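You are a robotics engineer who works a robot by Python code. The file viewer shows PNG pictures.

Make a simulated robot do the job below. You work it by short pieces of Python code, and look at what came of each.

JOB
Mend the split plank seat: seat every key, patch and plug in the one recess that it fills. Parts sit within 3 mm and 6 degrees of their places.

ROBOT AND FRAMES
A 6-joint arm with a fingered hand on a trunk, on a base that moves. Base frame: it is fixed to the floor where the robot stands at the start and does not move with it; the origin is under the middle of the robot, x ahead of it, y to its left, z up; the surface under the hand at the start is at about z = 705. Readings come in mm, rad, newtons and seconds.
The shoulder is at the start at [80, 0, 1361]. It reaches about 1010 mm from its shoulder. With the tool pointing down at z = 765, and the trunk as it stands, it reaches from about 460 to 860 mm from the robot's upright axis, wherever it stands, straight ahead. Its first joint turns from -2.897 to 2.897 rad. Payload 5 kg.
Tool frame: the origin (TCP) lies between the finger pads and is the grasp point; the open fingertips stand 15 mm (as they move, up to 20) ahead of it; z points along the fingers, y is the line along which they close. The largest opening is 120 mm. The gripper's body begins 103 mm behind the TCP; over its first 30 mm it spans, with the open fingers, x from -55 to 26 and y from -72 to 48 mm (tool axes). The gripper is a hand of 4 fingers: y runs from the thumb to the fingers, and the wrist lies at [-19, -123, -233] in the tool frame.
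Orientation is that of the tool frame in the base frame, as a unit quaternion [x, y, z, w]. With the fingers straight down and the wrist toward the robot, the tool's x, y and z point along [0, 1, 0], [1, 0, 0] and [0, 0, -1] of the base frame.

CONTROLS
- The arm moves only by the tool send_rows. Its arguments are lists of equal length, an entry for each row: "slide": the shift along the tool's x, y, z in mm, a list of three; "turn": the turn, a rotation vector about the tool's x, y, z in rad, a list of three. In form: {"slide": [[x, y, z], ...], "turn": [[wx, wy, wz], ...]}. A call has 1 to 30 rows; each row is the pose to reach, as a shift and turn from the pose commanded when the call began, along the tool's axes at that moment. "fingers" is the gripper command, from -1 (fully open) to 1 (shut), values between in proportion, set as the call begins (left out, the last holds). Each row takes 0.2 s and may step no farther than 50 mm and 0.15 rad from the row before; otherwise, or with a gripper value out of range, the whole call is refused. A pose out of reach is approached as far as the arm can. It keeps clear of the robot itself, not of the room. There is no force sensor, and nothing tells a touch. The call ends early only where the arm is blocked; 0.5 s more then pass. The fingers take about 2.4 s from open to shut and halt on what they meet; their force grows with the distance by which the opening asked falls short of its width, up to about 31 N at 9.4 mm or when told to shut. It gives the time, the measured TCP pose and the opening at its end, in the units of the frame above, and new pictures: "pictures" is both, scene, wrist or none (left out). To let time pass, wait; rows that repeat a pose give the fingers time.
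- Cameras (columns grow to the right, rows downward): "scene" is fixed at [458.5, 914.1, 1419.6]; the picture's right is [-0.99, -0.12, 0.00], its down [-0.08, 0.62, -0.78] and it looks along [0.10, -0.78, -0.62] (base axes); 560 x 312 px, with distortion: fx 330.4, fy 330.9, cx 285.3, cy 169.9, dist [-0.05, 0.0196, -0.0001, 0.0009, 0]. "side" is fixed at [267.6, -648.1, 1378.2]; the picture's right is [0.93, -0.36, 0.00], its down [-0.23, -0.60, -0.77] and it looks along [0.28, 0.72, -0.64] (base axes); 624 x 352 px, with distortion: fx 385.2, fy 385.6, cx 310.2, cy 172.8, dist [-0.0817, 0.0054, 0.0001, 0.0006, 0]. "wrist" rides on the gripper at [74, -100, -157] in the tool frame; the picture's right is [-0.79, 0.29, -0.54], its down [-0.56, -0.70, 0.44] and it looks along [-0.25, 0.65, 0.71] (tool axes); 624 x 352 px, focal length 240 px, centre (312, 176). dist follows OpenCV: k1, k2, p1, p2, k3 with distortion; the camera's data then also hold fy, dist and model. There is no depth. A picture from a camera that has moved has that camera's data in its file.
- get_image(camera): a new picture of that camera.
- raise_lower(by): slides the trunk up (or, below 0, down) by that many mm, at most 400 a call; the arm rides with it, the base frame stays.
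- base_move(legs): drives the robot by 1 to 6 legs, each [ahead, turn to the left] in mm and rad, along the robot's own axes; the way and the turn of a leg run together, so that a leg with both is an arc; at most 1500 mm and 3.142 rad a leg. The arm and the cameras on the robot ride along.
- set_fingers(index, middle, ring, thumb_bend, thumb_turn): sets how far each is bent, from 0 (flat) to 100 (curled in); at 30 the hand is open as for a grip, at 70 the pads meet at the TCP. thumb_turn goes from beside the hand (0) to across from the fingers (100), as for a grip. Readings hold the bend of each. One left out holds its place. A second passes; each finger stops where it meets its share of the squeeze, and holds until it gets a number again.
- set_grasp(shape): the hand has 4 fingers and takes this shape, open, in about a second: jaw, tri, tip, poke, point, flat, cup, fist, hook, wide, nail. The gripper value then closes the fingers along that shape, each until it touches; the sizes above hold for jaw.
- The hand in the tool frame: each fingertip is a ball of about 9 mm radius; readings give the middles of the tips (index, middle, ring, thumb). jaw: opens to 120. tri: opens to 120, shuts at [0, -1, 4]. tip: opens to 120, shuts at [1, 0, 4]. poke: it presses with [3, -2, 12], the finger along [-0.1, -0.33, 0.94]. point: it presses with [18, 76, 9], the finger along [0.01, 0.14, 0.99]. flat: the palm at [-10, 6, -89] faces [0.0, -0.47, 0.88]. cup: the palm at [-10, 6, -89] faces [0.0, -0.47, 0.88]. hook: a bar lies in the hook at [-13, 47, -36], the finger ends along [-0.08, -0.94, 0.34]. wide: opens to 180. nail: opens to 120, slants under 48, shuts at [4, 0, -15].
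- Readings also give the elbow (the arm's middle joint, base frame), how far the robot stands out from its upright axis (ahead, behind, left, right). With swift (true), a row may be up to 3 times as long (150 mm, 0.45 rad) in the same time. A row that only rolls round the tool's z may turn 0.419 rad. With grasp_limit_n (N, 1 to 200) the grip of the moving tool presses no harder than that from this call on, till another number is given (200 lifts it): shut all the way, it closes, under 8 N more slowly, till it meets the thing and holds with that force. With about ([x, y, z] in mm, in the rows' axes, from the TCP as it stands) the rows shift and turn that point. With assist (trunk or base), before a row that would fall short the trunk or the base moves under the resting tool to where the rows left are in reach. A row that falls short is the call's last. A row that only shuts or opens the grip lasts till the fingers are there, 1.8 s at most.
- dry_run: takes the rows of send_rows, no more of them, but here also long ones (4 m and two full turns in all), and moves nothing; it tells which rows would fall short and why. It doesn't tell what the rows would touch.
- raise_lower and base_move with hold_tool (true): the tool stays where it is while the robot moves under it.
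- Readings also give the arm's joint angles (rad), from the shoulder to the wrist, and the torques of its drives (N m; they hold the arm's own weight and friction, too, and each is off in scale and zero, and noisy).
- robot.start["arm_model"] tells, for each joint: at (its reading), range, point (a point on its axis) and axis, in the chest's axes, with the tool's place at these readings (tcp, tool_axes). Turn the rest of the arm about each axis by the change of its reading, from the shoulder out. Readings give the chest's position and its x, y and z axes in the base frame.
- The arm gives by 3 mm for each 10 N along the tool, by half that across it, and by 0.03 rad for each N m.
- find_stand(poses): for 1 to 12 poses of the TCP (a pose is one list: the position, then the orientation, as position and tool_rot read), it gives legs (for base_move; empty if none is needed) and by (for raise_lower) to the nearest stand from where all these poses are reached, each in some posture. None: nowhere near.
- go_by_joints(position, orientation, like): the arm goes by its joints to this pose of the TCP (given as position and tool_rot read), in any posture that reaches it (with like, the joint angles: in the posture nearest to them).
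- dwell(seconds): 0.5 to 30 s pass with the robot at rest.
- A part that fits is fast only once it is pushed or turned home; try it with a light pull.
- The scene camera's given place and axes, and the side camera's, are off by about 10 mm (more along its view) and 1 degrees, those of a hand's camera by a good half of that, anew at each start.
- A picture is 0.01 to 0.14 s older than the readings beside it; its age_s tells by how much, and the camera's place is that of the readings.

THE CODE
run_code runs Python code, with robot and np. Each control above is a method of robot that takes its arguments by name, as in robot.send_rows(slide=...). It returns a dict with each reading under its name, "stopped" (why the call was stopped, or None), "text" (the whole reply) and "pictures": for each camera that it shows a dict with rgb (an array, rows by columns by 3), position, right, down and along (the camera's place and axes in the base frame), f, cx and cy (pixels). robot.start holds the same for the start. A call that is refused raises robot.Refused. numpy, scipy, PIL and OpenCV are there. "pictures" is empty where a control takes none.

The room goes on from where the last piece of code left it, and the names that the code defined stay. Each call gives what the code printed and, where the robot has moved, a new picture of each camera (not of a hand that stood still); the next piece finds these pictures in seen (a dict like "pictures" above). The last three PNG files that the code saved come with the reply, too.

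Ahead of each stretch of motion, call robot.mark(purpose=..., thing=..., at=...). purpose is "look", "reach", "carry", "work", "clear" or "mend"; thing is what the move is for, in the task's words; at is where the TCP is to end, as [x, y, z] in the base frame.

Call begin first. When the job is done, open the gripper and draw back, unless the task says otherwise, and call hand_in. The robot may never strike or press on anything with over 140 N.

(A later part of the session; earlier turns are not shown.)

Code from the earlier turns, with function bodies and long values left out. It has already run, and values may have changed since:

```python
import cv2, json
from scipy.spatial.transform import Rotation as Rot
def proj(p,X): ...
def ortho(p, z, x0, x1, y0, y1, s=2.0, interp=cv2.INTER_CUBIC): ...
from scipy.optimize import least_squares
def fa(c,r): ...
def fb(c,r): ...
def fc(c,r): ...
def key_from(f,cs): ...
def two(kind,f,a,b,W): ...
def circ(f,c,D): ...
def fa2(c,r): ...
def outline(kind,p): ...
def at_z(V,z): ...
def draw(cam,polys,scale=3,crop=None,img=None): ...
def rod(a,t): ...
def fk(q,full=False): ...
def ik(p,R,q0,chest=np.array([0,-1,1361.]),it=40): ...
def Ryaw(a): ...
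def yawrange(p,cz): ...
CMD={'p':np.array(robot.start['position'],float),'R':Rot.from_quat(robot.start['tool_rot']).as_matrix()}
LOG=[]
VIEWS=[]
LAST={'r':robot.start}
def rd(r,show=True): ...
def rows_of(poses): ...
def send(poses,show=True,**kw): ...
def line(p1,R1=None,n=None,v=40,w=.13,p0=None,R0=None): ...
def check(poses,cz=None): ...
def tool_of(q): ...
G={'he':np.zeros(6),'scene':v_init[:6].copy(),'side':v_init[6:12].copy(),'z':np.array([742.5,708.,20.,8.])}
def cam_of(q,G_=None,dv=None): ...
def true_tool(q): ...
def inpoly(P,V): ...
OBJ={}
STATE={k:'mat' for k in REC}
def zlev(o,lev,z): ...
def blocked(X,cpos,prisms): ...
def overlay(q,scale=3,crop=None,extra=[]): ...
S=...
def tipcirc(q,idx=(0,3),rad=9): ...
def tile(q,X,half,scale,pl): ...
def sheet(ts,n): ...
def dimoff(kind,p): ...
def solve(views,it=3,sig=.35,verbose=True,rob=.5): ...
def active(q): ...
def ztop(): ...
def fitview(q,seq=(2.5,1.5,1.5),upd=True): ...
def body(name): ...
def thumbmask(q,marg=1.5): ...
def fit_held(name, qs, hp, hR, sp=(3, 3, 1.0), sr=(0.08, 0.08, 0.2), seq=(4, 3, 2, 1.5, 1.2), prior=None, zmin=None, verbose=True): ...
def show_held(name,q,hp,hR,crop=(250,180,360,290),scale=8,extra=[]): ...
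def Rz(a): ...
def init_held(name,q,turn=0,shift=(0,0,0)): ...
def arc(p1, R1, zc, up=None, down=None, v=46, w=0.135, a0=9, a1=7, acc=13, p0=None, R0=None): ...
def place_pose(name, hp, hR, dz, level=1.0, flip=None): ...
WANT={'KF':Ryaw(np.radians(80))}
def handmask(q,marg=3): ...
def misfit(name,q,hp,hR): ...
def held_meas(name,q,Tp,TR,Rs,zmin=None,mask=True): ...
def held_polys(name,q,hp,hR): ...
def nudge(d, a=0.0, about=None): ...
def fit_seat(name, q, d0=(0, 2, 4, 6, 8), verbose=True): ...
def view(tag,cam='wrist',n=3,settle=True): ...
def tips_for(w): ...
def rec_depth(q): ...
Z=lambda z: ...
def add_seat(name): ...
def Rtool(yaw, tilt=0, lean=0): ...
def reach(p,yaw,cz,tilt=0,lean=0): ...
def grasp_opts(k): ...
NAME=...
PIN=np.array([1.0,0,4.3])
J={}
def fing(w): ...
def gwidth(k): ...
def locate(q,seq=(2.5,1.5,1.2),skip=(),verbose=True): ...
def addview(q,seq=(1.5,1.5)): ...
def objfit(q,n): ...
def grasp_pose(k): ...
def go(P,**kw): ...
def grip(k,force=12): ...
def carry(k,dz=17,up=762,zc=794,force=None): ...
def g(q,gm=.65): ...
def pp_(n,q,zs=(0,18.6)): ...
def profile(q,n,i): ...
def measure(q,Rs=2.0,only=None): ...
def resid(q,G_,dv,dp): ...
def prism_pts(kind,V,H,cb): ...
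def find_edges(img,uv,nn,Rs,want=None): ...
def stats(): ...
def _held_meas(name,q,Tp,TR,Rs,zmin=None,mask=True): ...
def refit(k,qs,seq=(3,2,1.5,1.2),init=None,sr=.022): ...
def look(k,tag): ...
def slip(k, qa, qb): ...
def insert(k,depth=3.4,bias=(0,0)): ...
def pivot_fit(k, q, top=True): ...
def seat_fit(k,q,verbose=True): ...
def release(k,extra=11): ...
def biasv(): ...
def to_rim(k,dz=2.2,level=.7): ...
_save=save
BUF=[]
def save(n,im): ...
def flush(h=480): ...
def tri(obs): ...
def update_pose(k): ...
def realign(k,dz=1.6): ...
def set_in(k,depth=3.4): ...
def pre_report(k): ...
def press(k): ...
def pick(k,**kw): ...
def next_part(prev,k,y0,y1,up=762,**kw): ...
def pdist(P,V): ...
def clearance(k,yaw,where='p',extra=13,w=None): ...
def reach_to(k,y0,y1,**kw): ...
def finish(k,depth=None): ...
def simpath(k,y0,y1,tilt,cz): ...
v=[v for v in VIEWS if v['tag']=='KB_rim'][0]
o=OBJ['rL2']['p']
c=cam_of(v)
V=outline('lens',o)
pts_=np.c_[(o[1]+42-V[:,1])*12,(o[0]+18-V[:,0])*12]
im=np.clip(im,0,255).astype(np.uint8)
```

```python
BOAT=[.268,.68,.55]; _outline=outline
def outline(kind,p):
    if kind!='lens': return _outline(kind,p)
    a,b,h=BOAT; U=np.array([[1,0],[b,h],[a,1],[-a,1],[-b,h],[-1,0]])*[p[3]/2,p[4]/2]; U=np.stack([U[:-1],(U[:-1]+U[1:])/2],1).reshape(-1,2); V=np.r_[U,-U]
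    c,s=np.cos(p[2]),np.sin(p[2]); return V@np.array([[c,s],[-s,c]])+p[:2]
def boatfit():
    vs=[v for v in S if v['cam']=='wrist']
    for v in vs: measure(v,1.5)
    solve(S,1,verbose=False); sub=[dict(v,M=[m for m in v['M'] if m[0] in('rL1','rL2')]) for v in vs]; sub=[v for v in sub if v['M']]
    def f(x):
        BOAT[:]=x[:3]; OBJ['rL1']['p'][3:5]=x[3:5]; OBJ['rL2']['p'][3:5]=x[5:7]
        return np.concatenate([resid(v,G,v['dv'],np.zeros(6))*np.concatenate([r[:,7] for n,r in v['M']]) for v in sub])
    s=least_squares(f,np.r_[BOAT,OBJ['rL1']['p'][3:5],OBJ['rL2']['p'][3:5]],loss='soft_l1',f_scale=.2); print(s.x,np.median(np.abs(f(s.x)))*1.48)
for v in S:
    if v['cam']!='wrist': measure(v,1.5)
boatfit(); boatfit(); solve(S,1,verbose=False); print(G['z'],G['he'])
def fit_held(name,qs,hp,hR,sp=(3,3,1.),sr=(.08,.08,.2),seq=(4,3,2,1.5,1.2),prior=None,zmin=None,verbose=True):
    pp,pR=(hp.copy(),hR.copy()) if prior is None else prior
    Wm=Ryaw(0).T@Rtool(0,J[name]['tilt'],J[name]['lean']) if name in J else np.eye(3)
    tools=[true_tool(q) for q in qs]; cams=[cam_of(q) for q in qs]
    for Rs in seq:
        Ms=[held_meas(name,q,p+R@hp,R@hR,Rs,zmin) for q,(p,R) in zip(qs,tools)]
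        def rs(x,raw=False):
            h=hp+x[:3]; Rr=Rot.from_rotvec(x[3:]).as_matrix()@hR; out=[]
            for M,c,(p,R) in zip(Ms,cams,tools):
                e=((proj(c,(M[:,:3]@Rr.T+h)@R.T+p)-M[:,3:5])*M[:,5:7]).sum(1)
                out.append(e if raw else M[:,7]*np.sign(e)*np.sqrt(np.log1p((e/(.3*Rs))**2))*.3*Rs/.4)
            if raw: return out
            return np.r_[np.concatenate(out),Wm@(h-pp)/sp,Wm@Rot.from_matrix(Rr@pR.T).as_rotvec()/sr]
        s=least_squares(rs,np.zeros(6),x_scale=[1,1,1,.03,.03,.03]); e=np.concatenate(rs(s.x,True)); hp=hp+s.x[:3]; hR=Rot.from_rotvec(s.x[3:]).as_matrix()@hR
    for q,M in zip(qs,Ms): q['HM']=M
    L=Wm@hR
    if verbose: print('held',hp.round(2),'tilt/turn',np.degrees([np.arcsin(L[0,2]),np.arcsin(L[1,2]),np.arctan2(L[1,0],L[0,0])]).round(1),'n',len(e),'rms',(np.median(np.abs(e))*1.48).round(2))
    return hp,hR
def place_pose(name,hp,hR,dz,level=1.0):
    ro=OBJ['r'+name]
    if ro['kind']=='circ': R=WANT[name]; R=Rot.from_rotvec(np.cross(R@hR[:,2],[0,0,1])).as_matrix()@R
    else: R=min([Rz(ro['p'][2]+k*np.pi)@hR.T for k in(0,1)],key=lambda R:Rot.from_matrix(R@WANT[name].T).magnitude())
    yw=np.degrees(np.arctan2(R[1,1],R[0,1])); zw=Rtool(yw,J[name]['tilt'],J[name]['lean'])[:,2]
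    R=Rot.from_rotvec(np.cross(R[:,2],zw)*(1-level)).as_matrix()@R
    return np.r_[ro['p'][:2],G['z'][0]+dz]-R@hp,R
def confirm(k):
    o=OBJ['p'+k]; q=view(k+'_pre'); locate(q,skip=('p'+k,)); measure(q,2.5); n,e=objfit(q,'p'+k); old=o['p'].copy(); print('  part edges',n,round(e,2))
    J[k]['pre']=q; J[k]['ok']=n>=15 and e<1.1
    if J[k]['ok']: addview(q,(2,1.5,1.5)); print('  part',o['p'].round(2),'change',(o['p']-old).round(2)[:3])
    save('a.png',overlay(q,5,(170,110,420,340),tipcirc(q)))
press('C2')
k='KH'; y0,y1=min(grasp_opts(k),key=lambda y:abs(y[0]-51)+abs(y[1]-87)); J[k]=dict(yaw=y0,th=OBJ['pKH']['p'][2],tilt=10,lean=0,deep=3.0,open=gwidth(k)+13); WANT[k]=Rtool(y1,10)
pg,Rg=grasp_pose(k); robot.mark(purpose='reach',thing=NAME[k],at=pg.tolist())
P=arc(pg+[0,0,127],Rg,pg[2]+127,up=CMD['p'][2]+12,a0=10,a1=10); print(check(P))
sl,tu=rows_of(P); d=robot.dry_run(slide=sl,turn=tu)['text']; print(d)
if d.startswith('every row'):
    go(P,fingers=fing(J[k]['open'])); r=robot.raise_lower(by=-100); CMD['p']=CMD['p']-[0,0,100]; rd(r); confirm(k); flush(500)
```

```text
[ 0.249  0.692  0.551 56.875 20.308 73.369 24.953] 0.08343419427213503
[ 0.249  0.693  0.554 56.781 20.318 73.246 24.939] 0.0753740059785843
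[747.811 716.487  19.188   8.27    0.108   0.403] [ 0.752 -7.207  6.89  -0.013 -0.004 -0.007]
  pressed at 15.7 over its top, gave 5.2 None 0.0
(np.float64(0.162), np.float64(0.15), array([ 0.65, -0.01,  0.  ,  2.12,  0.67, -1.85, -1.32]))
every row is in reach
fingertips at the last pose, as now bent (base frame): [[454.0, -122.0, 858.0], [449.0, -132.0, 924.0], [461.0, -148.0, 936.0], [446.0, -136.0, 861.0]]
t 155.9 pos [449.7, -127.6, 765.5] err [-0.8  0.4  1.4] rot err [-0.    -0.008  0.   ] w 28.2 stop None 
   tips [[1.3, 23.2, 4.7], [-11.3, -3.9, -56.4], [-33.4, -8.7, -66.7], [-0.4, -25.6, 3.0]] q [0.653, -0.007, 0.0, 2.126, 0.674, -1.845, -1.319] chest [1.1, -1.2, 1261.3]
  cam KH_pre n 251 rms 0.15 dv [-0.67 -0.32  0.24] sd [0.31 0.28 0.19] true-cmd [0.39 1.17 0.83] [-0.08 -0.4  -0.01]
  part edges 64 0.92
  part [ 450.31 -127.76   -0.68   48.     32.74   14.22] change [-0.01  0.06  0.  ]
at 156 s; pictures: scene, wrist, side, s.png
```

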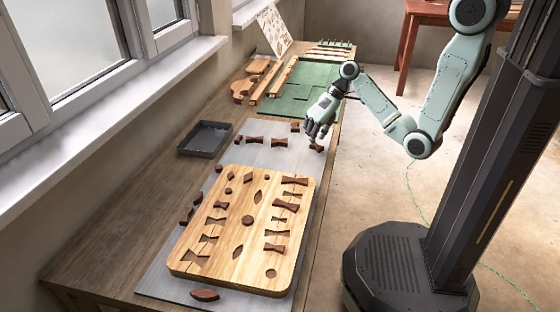

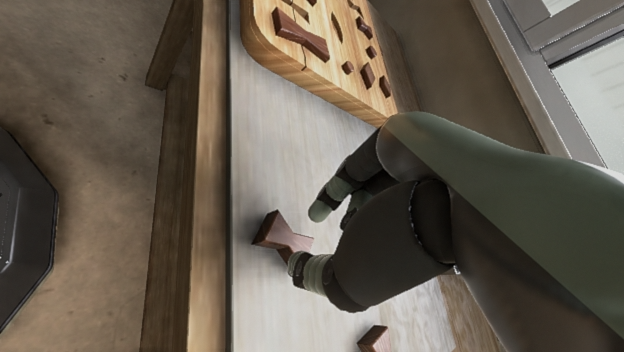

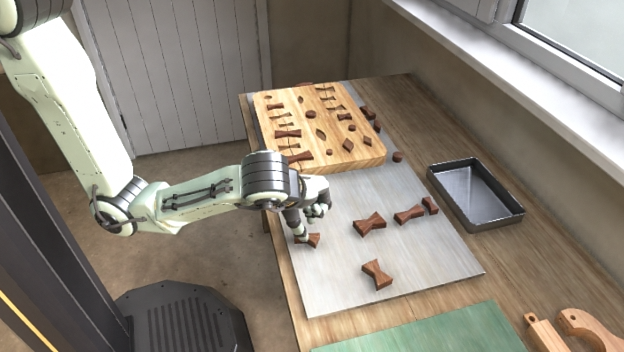

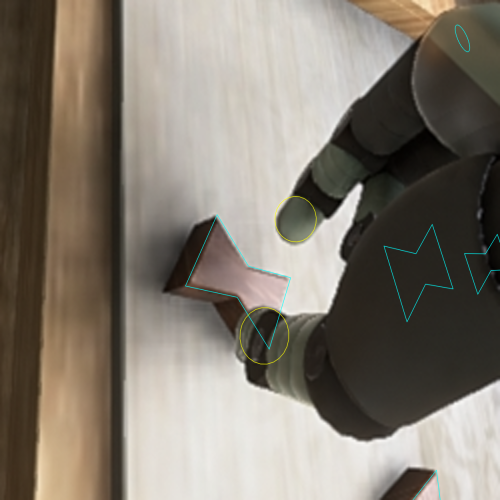

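```python
def grip(k,force=12):
    j=J[k]; pg,Rg=grasp_pose(k); off=true_tool(j['pre'])[0]-CMD['p']; pc=pg-off; p0=CMD['p']; h=p0[2]-pc[2]
    go([(np.r_[pc[:2],p0[2]-h*.27],Rg),(pc+[0,0,h*.33],Rg),(pc+[0,0,2.5],Rg),(pc,Rg)])
    qo=view(k+'_open',n=2); locate(qo,seq=(2,1.5,1.2),verbose=False); z0,R0=init_held(k,qo)
    r=send([(pc,Rg)],fingers=1,grasp_limit_n=force,show=False); STATE[k]='hand'
    q=view(k+'_shut'); q['held']=(k,z0,R0); locate(q,verbose=False); z1,_=init_held(k,q)
    print('  width',r['width'],'expected',round(gwidth(k),1),'tips',r['fingertips'][0],r['fingertips'][3],'on mat',z0.round(2),qo['sd'][:3].round(2),'after closing',z1.round(2))
    z0=.7*z0+.3*z1
    kind=OBJ['p'+k]['kind']; tips=np.array(r['fingertips']); sk=np.arctan2(tips[0,0]-tips[3,0],tips[0,1]-tips[3,1])
    R0=R0 if kind=='circ' else init_held(k,qo,sk*.7)[1]; ym=(tips[0,1]+tips[3,1])/2
    hp,hR=fit_held(k,[q],z0+[0,(ym-z0[1])*.7,0],R0,sp=(3,3,.3),sr=(.06,.06,.2 if kind!='circ' else .001))
    _,V,H=body(k); p,R=true_tool(q); low=((at_z(V,0)@(R@hR).T)[:,2]).min(); lift=min(-low,.8)*.7; j['hz']=z0+R.T@[0,0,lift]
    j.update(hp=hp,hR=hR,shut=q); save('b.png',show_held(k,q,hp,hR,(235,175,365,305),7))
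pick('KH'); flush(520)
```

```text
width 14.0 expected 15.2 tips [1.9, 13.4, 4.4] [0.3, -16.7, 3.3] on mat [ 3.68 -0.64 18.98] [0.2  0.13 0.16] after closing [ 3.91 -1.01 19.05]
held [ 2.72 -1.16 19.09] tilt/turn [ -0.3   1.1 175.5] n 105 rms 0.36
  cam KH_hover n 479 rms 0.17 dv [-0.07  0.4   0.49] sd [0.03 0.04 0.06] true-cmd [0.63 0.22 0.06] [-0.17 -0.06 -0.22]
held [ 3.21 -1.69 18.94] tilt/turn [ -1.1   1.  178.8] n 108 rms 0.2
held [ 3.2  -1.7  18.94] tilt/turn [ -1.1   1.  178.8] n 109 rms 0.21
part - recess [ 0.09 -0.29 17.1 ] turn deg -3.66 lean deg (x,y) [0.9 0.3]
  width 13.3 rec [712.69 377.66  -0.06  48.66  34.    15.11] (20, 0.11716813044363851)
at 163 s; pictures: scene, wrist, side, s.png
```

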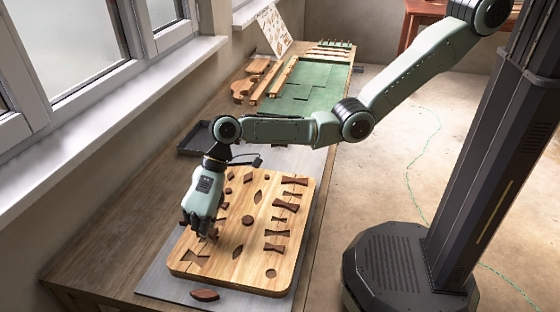

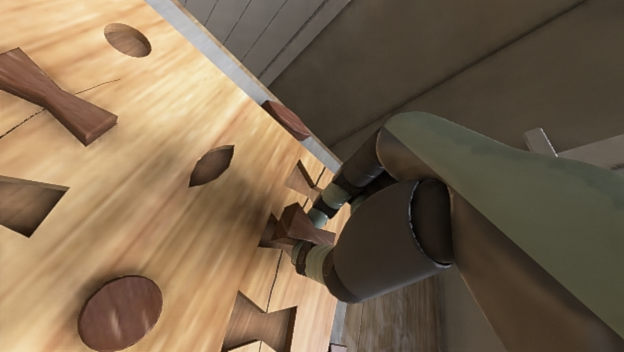

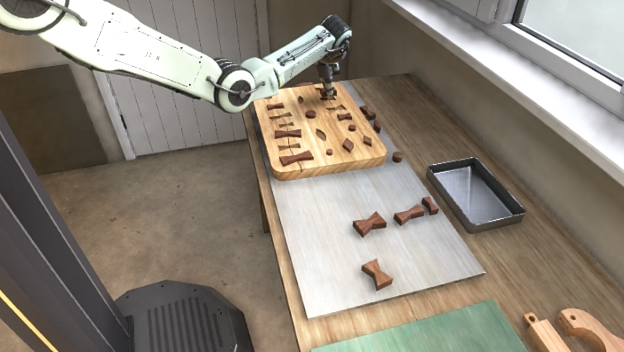

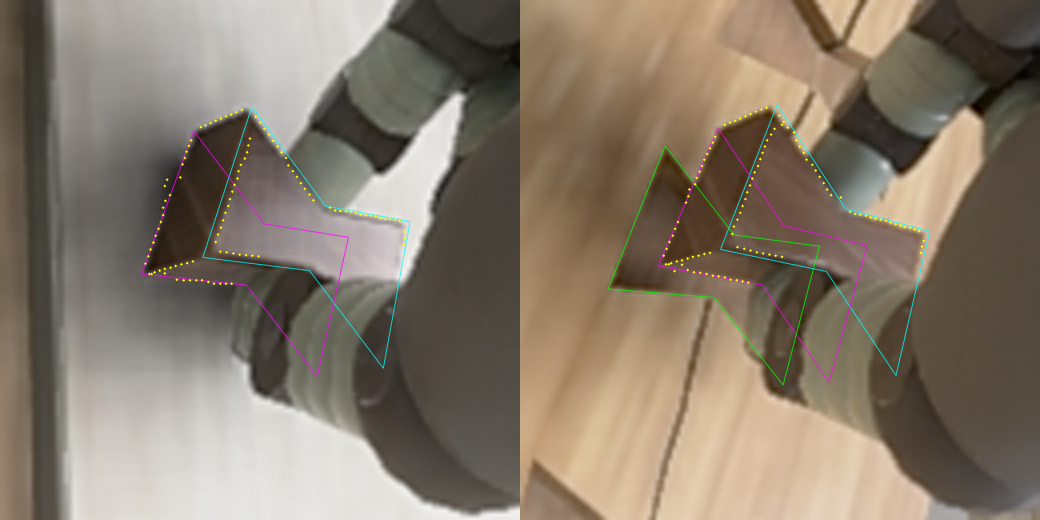

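```python
print(set_in('KH',None)); del BUF[:-2]; flush(400)
```

```text
cam KH_rim n 487 rms 0.13 dv [1.75 0.48 0.12] sd [0.02 0.03 0.06] true-cmd [ 0.67 -0.17 -0.11] [-0.21 -0.2  -0.04]
part - recess [ 0.44 -0.15  2.02] turn deg 0.14 lean deg (x,y) [0.2 0.3]
  slip px [0.33, 0.2, 0.4] torque 29.41 10.46
  turned in the pinch by [-0.3 -0.1  0.6] shift [ 0.22  0.3  -0.04]
part - recess [0.24 0.17 2.02] turn deg -0.38 lean deg (x,y) [ 0.1 -0.1]
part - recess [0.24 0.17 2.02] turn deg -0.38 lean deg (x,y) [ 0.1 -0.1]
  cam KH_in n 484 rms 0.12 dv [0.16 0.26 0.12] sd [0.02 0.03 0.06] true-cmd [ 0.61 -0.24  0.94] [-0.2  -0.25  0.03]
part - recess [ 0.28  0.16 -2.06] turn deg 0.06 lean deg (x,y) [ 0.1 -0.1]
  slip px [-0.01, 0.17, -0.03] torque 27.89 8.53
  cam KH_rel n 485 rms 0.13 dv [0.06 0.29 0.31] sd [0.02 0.03 0.06] true-cmd [0.43 0.04 0.52] [-0.21 -0.23  0.05]
part - recess [-0.15  0.06 -8.29] turn deg 0.49 lean deg (x,y) [ 0.4 -0.4]
  score 0.72 at depth 8.5 SEATED
True
at 166 s; pictures: scene, wrist, side, s.png
```

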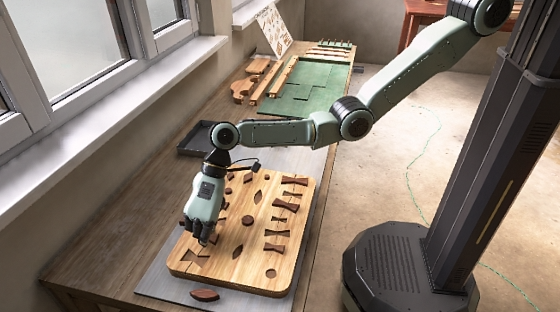

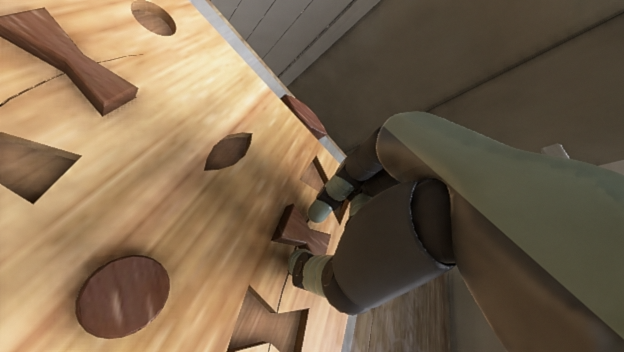

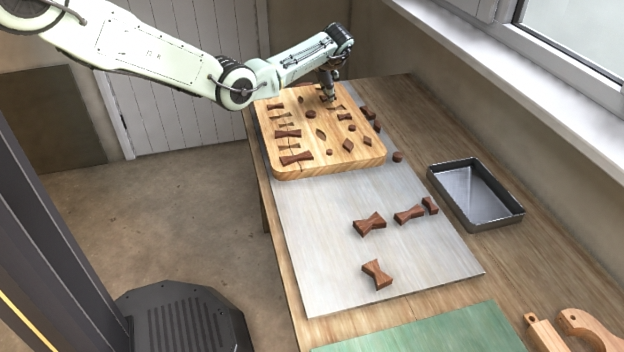

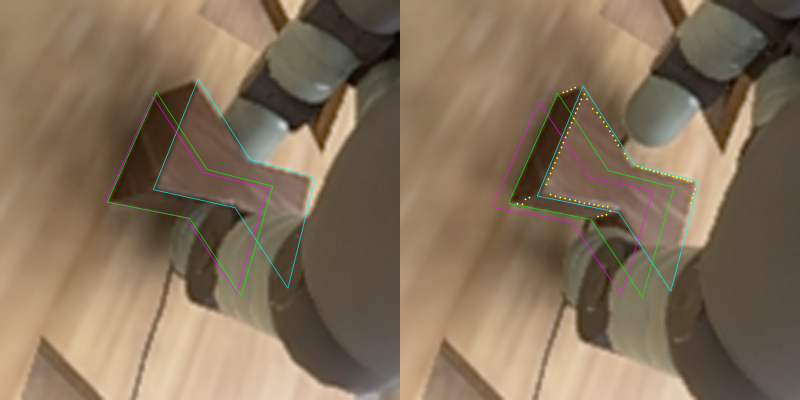

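```python
next_part('KH','KC',96,95,tilt=14,deep=2.8); flush(420)
```

```text
pressed at 13.1 over its top, gave 3.6 None 4.9
  clearance [(np.float64(46.6), 'pKA'), (np.float64(37.8), 'pKA')] [(np.float64(16.8), 'sKF'), (np.float64(57.3), 'sKF')]
  cam KC_pre n 259 rms 0.21 dv [ 1.06  0.57 -0.69] sd [0.07 0.13 0.22] true-cmd [-1.03 -1.35 -0.18] [-0.17  0.08 -0.37]
  part edges 69 0.2
  part [ 695.08 -148.16    0.12   67.53   27.82   12.22] change [0.22 0.05 0.   0.01 0.   0.  ] (69, 0.1369559549032547)
  width 9.4 expected 13.2 tips [1.4, 11.2, 4.7] [-0.5, -14.6, 3.6] on mat [ 4.93 -0.23 20.95] [0.05 0.1  0.16] after closing [ 4.96  0.01 20.74]
held [ 4.69 -1.33 20.8 ] tilt/turn [ -1.3   0.7 174.4] n 110 rms 0.11
  cam KC_hover n 230 rms 0.13 dv [0.87 0.43 0.51] sd [0.06 0.05 0.15] true-cmd [ 0.62  0.07 -1.36] [-0.14 -0.18 -0.2 ]
held [ 5.   -1.27 20.33] tilt/turn [ -0.9   0.3 177.6] n 123 rms 0.2
held [ 5.   -1.21 20.33] tilt/turn [ -0.9   0.3 177.6] n 124 rms 0.21
part - recess [ 0.26  0.08 16.02] turn deg -3.47 lean deg (x,y) [-0.   0.1]
  width 9.5 rec [537.   332.33   0.08  68.42  28.75  12.96] (20, 0.1128045177338896)
at 178 s; pictures: scene, wrist, side, s.png
```

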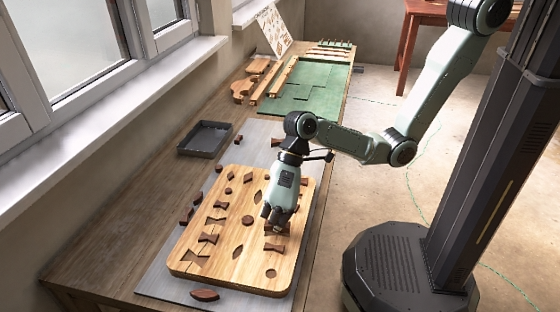

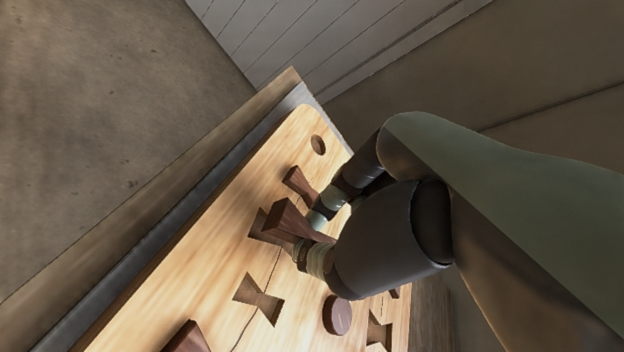

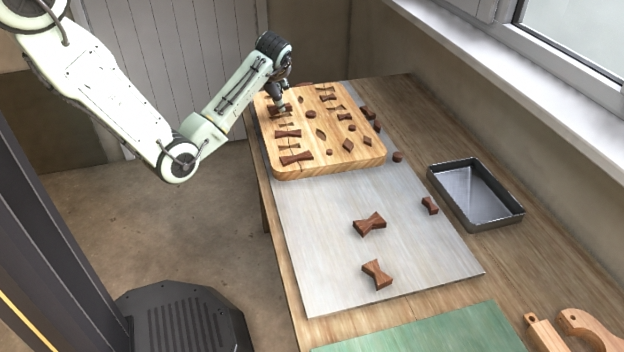

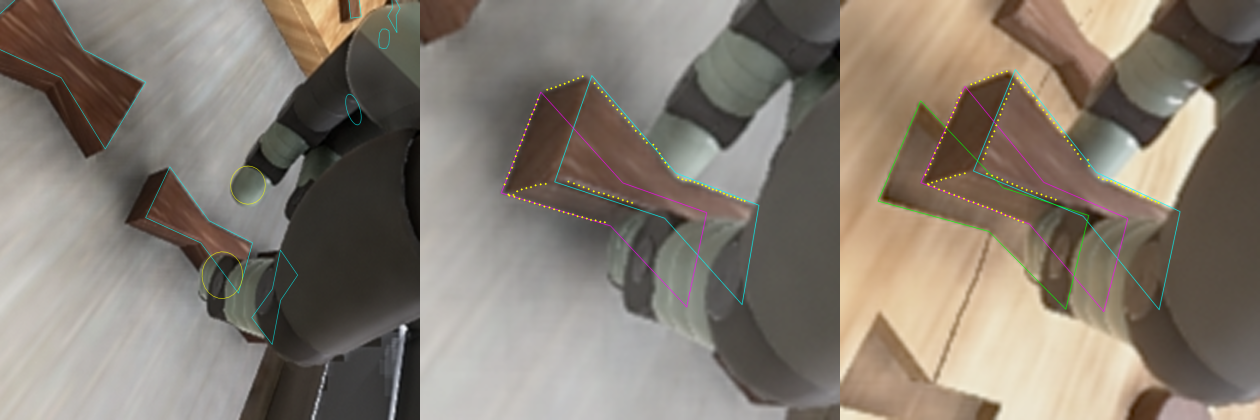

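```python
print(min(l['elbow'][2] for l in LOG),LAST['r']['elbow'])
print(set_in('KC',None)); del BUF[:-2]; flush(400)
```

```text
852.7 [212.9, 69.7, 879.1]
  cam KC_rim n 222 rms 0.15 dv [0.17 1.08 1.37] sd [0.07 0.04 0.16] true-cmd [ 0.96 -0.37 -1.08] [-0.14  0.04 -0.22]
part - recess [ 0.49 -0.13  2.39] turn deg -0.04 lean deg (x,y) [0.5 0.1]
  slip px [-0.07, 0.01, 0.07] torque 18.99 9.79
part - recess [ 0.49 -0.13  2.39] turn deg -0.04 lean deg (x,y) [0.5 0.1]
  cam KC_in n 226 rms 0.14 dv [ 0.37 -0.    0.93] sd [0.08 0.04 0.16] true-cmd [1.32 0.05 0.24] [-0.09 -0.06 -0.31]
part - recess [ 0.67  0.71 -3.51] turn deg -0.09 lean deg (x,y) [0.4 0.1]
  slip px [1.52, -0.33, 0.1] torque 18.2 8.81
not sure that it is in, room 4.128106799953107
False
at 180 s; pictures: scene, wrist, side, s.png
```

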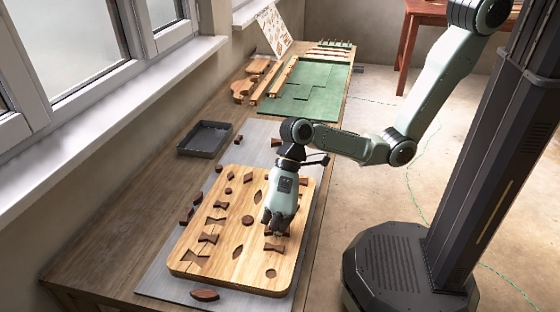

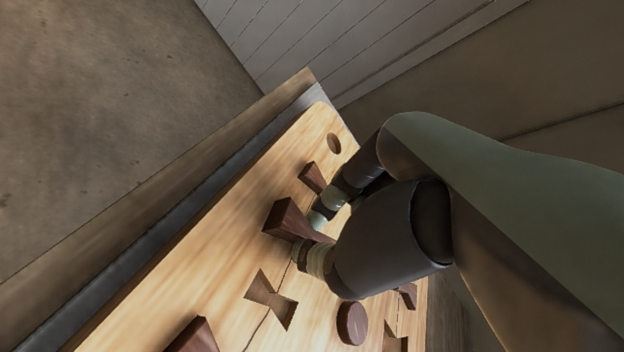

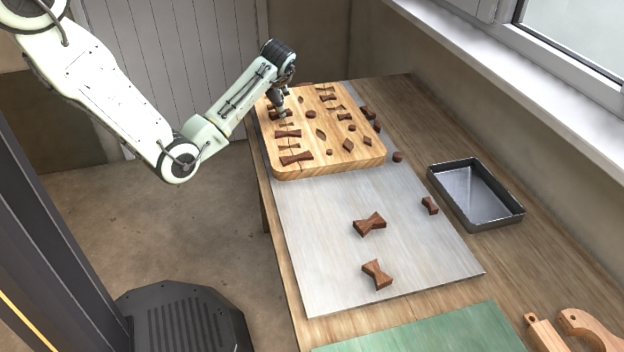

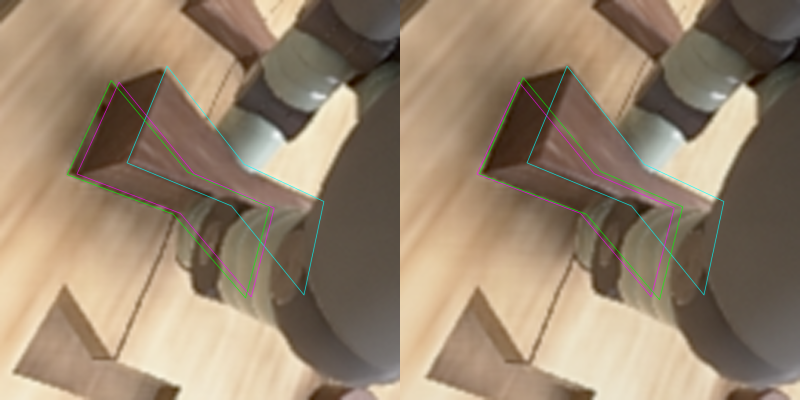

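```python
q=J['KC']['last']; h,R=pivot_fit('KC',q); _save('s.png',show_held('KC',q,h,R,(250,185,345,265),6))
```

```text
pivot deg 4.5
held [ 6.24 -1.25 19.9 ] tilt/turn [ -5.2   0.3 177.2] n 84 rms 0.17
part - recess [-0.63  0.62 -3.41] turn deg 0.31 lean deg (x,y) [4.7 0.2]
   corner [ 34.1 -10.4] minus recess corner [-1.18  1.23] height -6.2
   corner [31.7 17.4] minus recess corner [-1.24  0.29] height -6.1
   corner [-1.2  6.7] minus recess corner [-0.63  0.25] height -3.4
   corner [-35.3  11.6] minus recess corner [-0.09  0.02] height -0.6
   corner [-33.  -16.1] minus recess corner [-0.02  0.96] height -0.7
   corner [-0.1 -5.5] minus recess corner [-0.63  0.99] height -3.4
at 180 s; pictures: s.png
```

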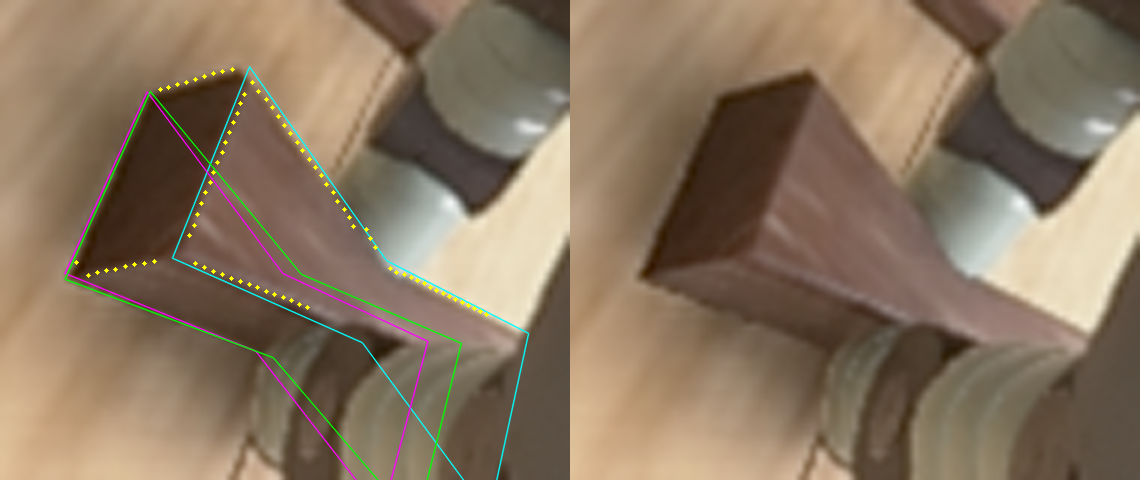

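```python
go([nudge([1.0,-.3,0]),nudge([1.8,-.5,0])]); look('KC','in2'); print(release('KC')); flush(400)
```

```text
cam KC_in2 n 224 rms 0.15 dv [ 0.44 -0.1   0.97] sd [0.08 0.04 0.16] true-cmd [-0.57  0.32  0.09] [-0.03 -0.01 -0.22]
part - recess [ 0.57  0.5  -3.66] turn deg 0.0 lean deg (x,y) [ 0.4 -0. ]
  slip px [0.09, 0.06, 0.09] torque 19.04 8.17
  cam KC_rel n 227 rms 0.13 dv [-0.08 -1.35  0.13] sd [0.07 0.04 0.15] true-cmd [ 0.18 -0.24 -0.92] [-0.13 -0.04 -0.28]
part - recess [-0.15  0.04 -8.14] turn deg 0.34 lean deg (x,y) [ 0.7 -0.3]
  score 0.76 at depth 8.0 SEATED
True
at 182 s; pictures: scene, wrist, side, s.png
```

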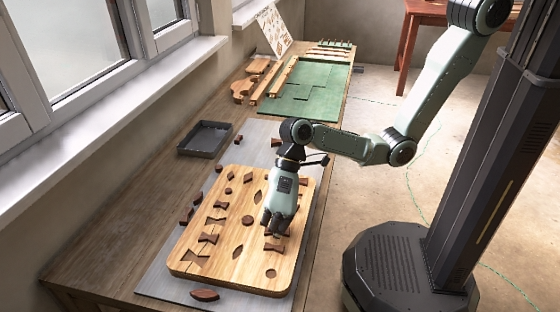

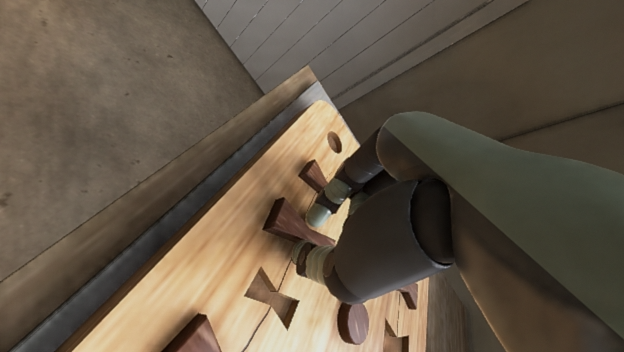

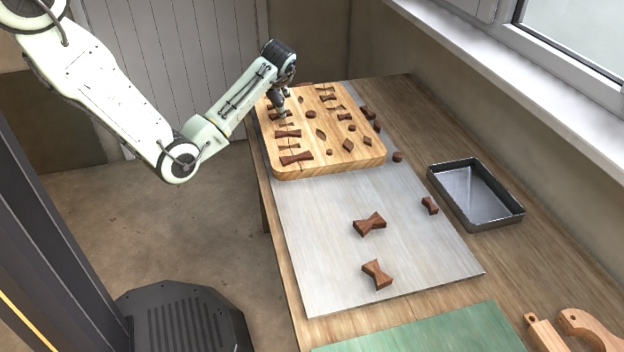

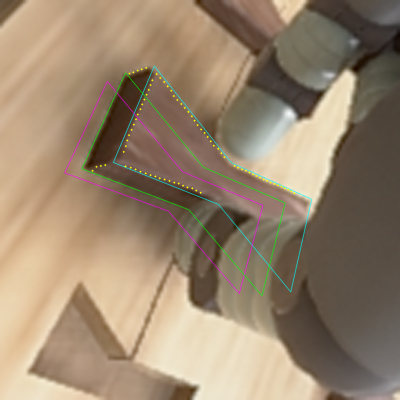

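```python
next_part('KC','KA',-5,86,deep=3.1); flush(420)
```

```text
pressed at 12.1 over its top, gave 2.6 None 0.1
  clearance [(np.float64(138.7), 'pKD'), (np.float64(96.0), 'pKD')] [(np.float64(13.3), 'sKC'), (np.float64(16.0), 'sKE')]
  cam KA_pre n 55 rms 0.21 dv [-0.15 -0.48  0.65] sd [0.3  0.36 0.44] true-cmd [ 0.74 -0.89  1.  ] [ 0.24 -0.01 -0.17]
  part edges 38 0.41
  part [ 757.37 -141.27   -1.67   43.94   20.66    9.08] change [ 0.02 -0.02  0.   -0.01 -0.02  0.01] (37, 0.14941109118279214)
  width 5.4 expected 10.1 tips [3.6, 9.4, 4.5] [0.6, -13.9, 2.9] on mat [ 0.12  0.44 20.39] [0.15 0.17 0.27] after closing [-0.49  0.14 19.7 ]
held [ 0.75 -1.26 20.23] tilt/turn [  0.1   0.8 172.3] n 82 rms 0.2
  cam KA_hover n 349 rms 0.18 dv [0.24 0.49 1.36] sd [0.07 0.05 0.13] true-cmd [ 0.15  0.89 -0.43] [-0.18 -0.15 -0.35]
held [ 1.48 -1.08 20.05] tilt/turn [ -1.3   0.5 174.2] n 83 rms 0.27
held [ 1.47 -1.06 20.05] tilt/turn [ -1.4   0.5 174.2] n 83 rms 0.28
part - recess [-0.52  1.14 16.83] turn deg -2.23 lean deg (x,y) [ 1.3 -0.1]
  width 5.5 rec [538.37 281.84  -0.08  44.52  21.81   9.9 ] (14, 0.1322599602389982)
at 194 s; pictures: scene, wrist, side, s.png
```

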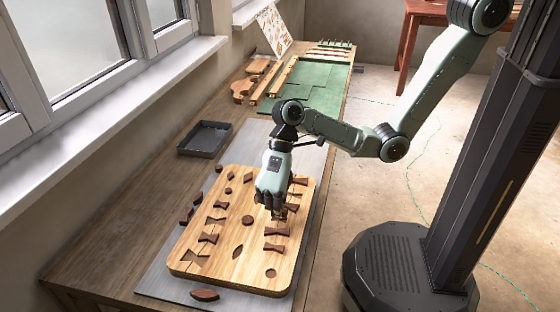

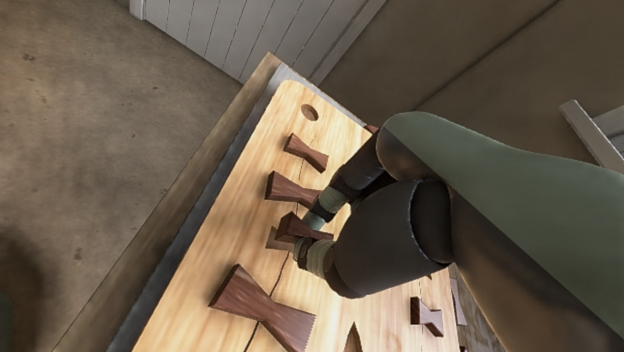

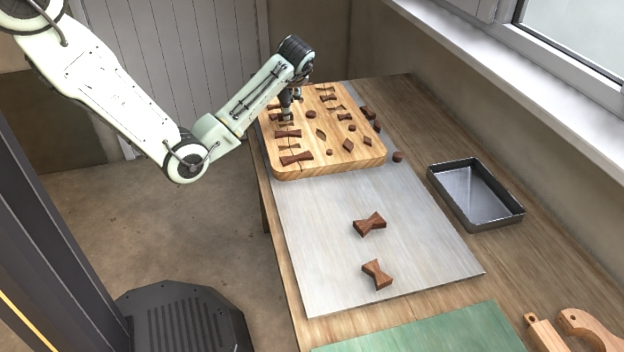

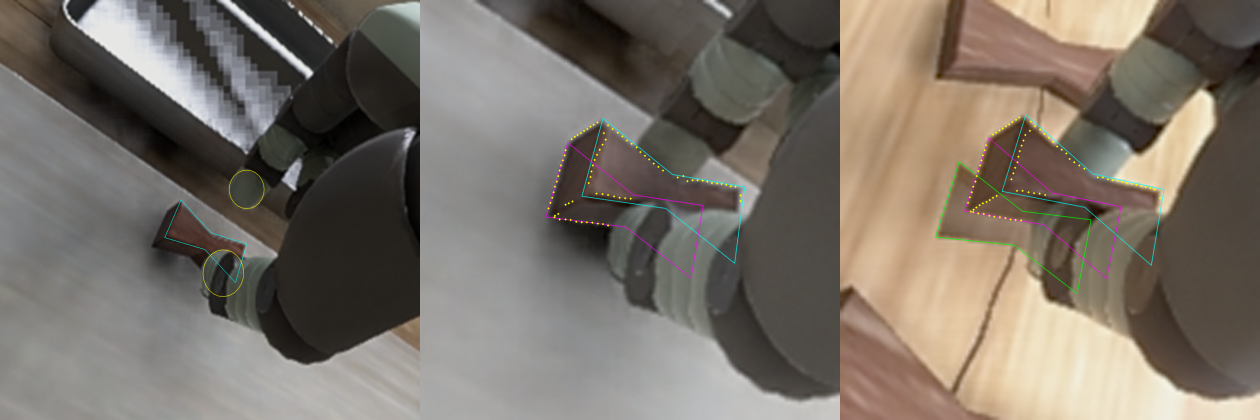

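```python
def finish(k,depth=None):
    j=J[k]; room=-(CMD['R']@(j['hp']-PIN))[2]-12.4; depth=room+.5; kind=OBJ['p'+k]['kind']
    d,a=insert(k,depth,biasv()[:2]); s=np.array(slip(k,j['hover'],j['last']))
    if kind in('key','lens') and d[2]<-1.4 and s[0]>.8 and s[1]<.3:
        e=-CMD['R'][:,0]*[1,1,0]; e/=np.linalg.norm(e); print('  near end caught, easing toward the far end')
        go([nudge(e*1.0),nudge(e*1.8)]); d,a=look(k,'in2'); s=np.array(slip(k,j['hover'],j['last']))
    s=np.nanmax(np.abs(s)) if kind!='circ' else np.nanmax(s[:2])
    if d[2]>-max(room-1.3,1.4) or s>.8: print('not sure that it is in, room',room); return False
    return release(k)
if set_in('KA',None):
    del BUF[:-1]; next_part('KA','KG',7,94,deep=3.1)
flush(400)
```

```text
cam KA_rim n 343 rms 0.19 dv [-0.43 -0.79  0.93] sd [0.08 0.04 0.12] true-cmd [ 0.31  0.87 -0.2 ] [ 0.23 -0.24 -0.13]
part - recess [0.55 0.35 2.27] turn deg 0.22 lean deg (x,y) [ 0.3 -0.3]
  slip px [0.04, 0.01, 0.05] torque 20.19 9.32
part - recess [0.55 0.35 2.27] turn deg 0.22 lean deg (x,y) [ 0.3 -0.3]
  cam KA_in n 334 rms 0.19 dv [ 0.38 -1.23  0.66] sd [0.07 0.04 0.11] true-cmd [0.84 1.18 0.44] [ 0.25 -0.28  0.08]
part - recess [ 0.89  0.52 -3.22] turn deg 0.22 lean deg (x,y) [ 0.3 -0.4]
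  slip px [0.57, -0.17, 0.11] torque 18.35 8.57
  cam KA_rel n 334 rms 0.21 dv [ 0.32 -1.12  0.75] sd [0.07 0.05 0.11] true-cmd [ 0.45  1.19 -0.14] [ 0.25 -0.25  0.07]
part - recess [-0.14  0.08 -8.61] turn deg 0.17 lean deg (x,y) [0.6 0.2]
  score 0.75 at depth 8.5 SEATED
  pressed at 11.6 over its top, gave 2.1 None 0.0
  clearance [(np.float64(86.8), 'pKD'), (np.float64(102.4), 'pKD')] [(np.float64(21.4), 'sKH'), (np.float64(15.6), 'sKB')]
  cam KG_pre n 104 rms 0.16 dv [ 1.21 -0.01 -0.07] sd [0.16 0.31 0.38] true-cmd [-0.46  0.84  0.78] [ 0.01 -0.03  0.1 ]
  part edges 71 0.29
  part [ 546.5  -265.68   -1.45   55.9    36.27   15.61] change [-0.01 -0.08 -0.    0.05  0.04  0.1 ] (71, 0.2121626150526306)
  width 14.0 expected 16.6 tips [1.8, 14.0, 4.9] [-0.2, -17.3, 3.1] on mat [ 0.31  0.18 20.04] [0.09 0.16 0.25] after closing [ 0.33  0.23 20.19]
held [ 0.38 -0.73 20.03] tilt/turn [ -1.5   0.2 176.1] n 120 rms 0.22
  cam KG_hover n 666 rms 0.21 dv [0.56 0.14 0.69] sd [0.04 0.05 0.08] true-cmd [0.07 0.1  0.17] [-0.28 -0.16 -0.19]
held [ 0.25 -0.84 19.55] tilt/turn [ -1.   -0.2 176.1] n 111 rms 0.23
held [ 0.25 -0.82 19.55] tilt/turn [ -1.   -0.2 176.2] n 112 rms 0.23
part - recess [ 0.25 -0.2  17.79] turn deg -0.27 lean deg (x,y) [-0. -0.]
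  width 12.1 rec [713.63 312.46   0.06  56.55  37.87  16.88] (17, 0.1319666701377221)
at 209 s; pictures: scene, wrist, side, s.png
```

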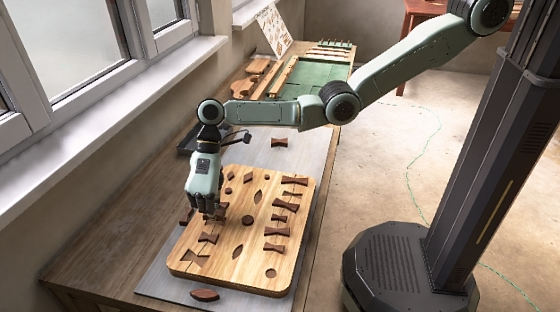

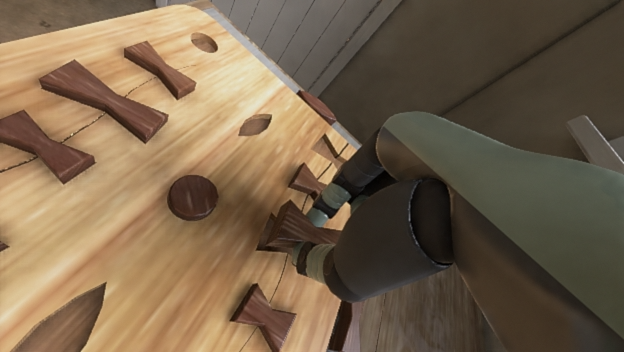

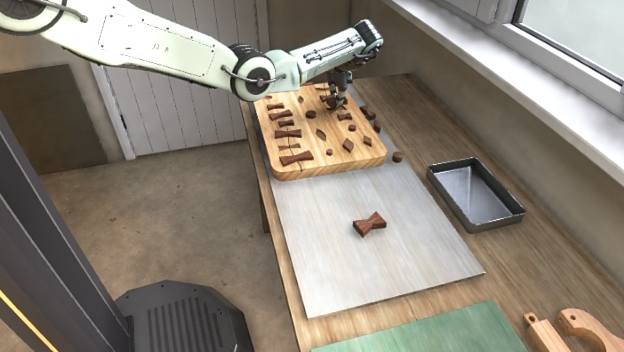

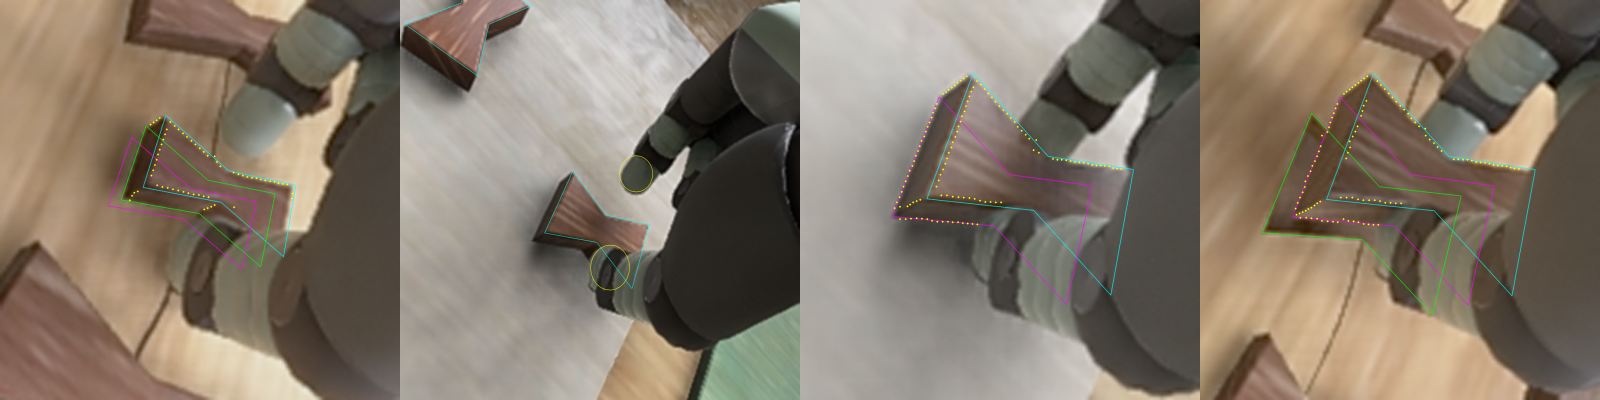

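```python
ok = set_in('KG',None)
print(ok)
if ok:
    del BUF[:-1]
    next_part('KG','C3',65,65,up=775,deep=3.1)
flush(400)
```

```text
cam KG_rim n 672 rms 0.16 dv [ 0.69  1.03 -0.94] sd [0.03 0.04 0.07] true-cmd [ 0.67 -0.47 -0.01] [-0.32 -0.02  0.02]
part - recess [ 0.76 -0.26  1.91] turn deg 0.22 lean deg (x,y) [ 0.4 -0. ]
  slip px [-0.02, 0.04, 0.04] torque 30.78 10.46
part - recess [ 0.76 -0.26  1.91] turn deg 0.22 lean deg (x,y) [ 0.4 -0. ]
  cam KG_in n 673 rms 0.16 dv [ 0.15 -0.1  -0.86] sd [0.03 0.04 0.06] true-cmd [0.32 0.09 0.91] [-0.26 -0.05  0.21]
part - recess [-0.04  0.83 -2.43] turn deg 0.19 lean deg (x,y) [ 0.4 -0.1]
  slip px [-0.25, -0.1, -0.04] torque 30.54 9.05
  cam KG_rel n 671 rms 0.17 dv [ 0.19 -0.16 -0.83] sd [0.03 0.04 0.06] true-cmd [0.29 0.52 0.59] [-0.19 -0.06  0.2 ]
part - recess [-0.11 -0.01 -7.47] turn deg 0.55 lean deg (x,y) [ 0.2 -1.1]
  score 0.7 at depth 8.0 SEATED
True
  pressed at 13.7 over its top, gave 4.2 None 0.0
  clearance [(np.float64(90.4), 'pL1'), (np.float64(148.6), 'pL1')] [(np.float64(80.8), 'sKF'), (np.float64(21.9), 'sKF')]
  cam C3_pre n 380 rms 0.27 dv [-0.76  0.98  0.34] sd [0.06 0.1  0.18] true-cmd [0.06 0.5  0.7 ] [-0.24 -0.11 -0.02]
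  part edges 23 0.24
  width 22.5 expected 27.8 tips [2.3, 18.0, 4.6] [-0.6, -23.0, 3.1] on mat [ 1.81  0.48 20.4 ] [0.05 0.1  0.13] after closing [ 1.95  0.38 20.59]
held [ 2.39 -1.27 20.52] tilt/turn [  0.1  -1.9 155. ] n 53 rms 0.23
  cam C3_hover n 132 rms 0.31 dv [-0.48 -0.52 -0.49] sd [0.17 0.09 0.32] true-cmd [0.57 1.41 0.08] [ 0.17 -0.14 -0.24]
held [ 2.55 -1.31 20.21] tilt/turn [  0.2  -1.6 155. ] n 57 rms 0.19
held [ 2.56 -1.32 20.21] tilt/turn [  0.2  -1.6 155. ] n 57 rms 0.2
part - recess [ 0.43  1.52 17.35] turn deg -0.24 lean deg (x,y) [-0.6 -0.5]
  width 22.5 rec [533.36 460.53  -0.    28.49  28.     0.  ] (8, 0.19679066733712947)
at 223 s; pictures: scene, wrist, side, s.png
```

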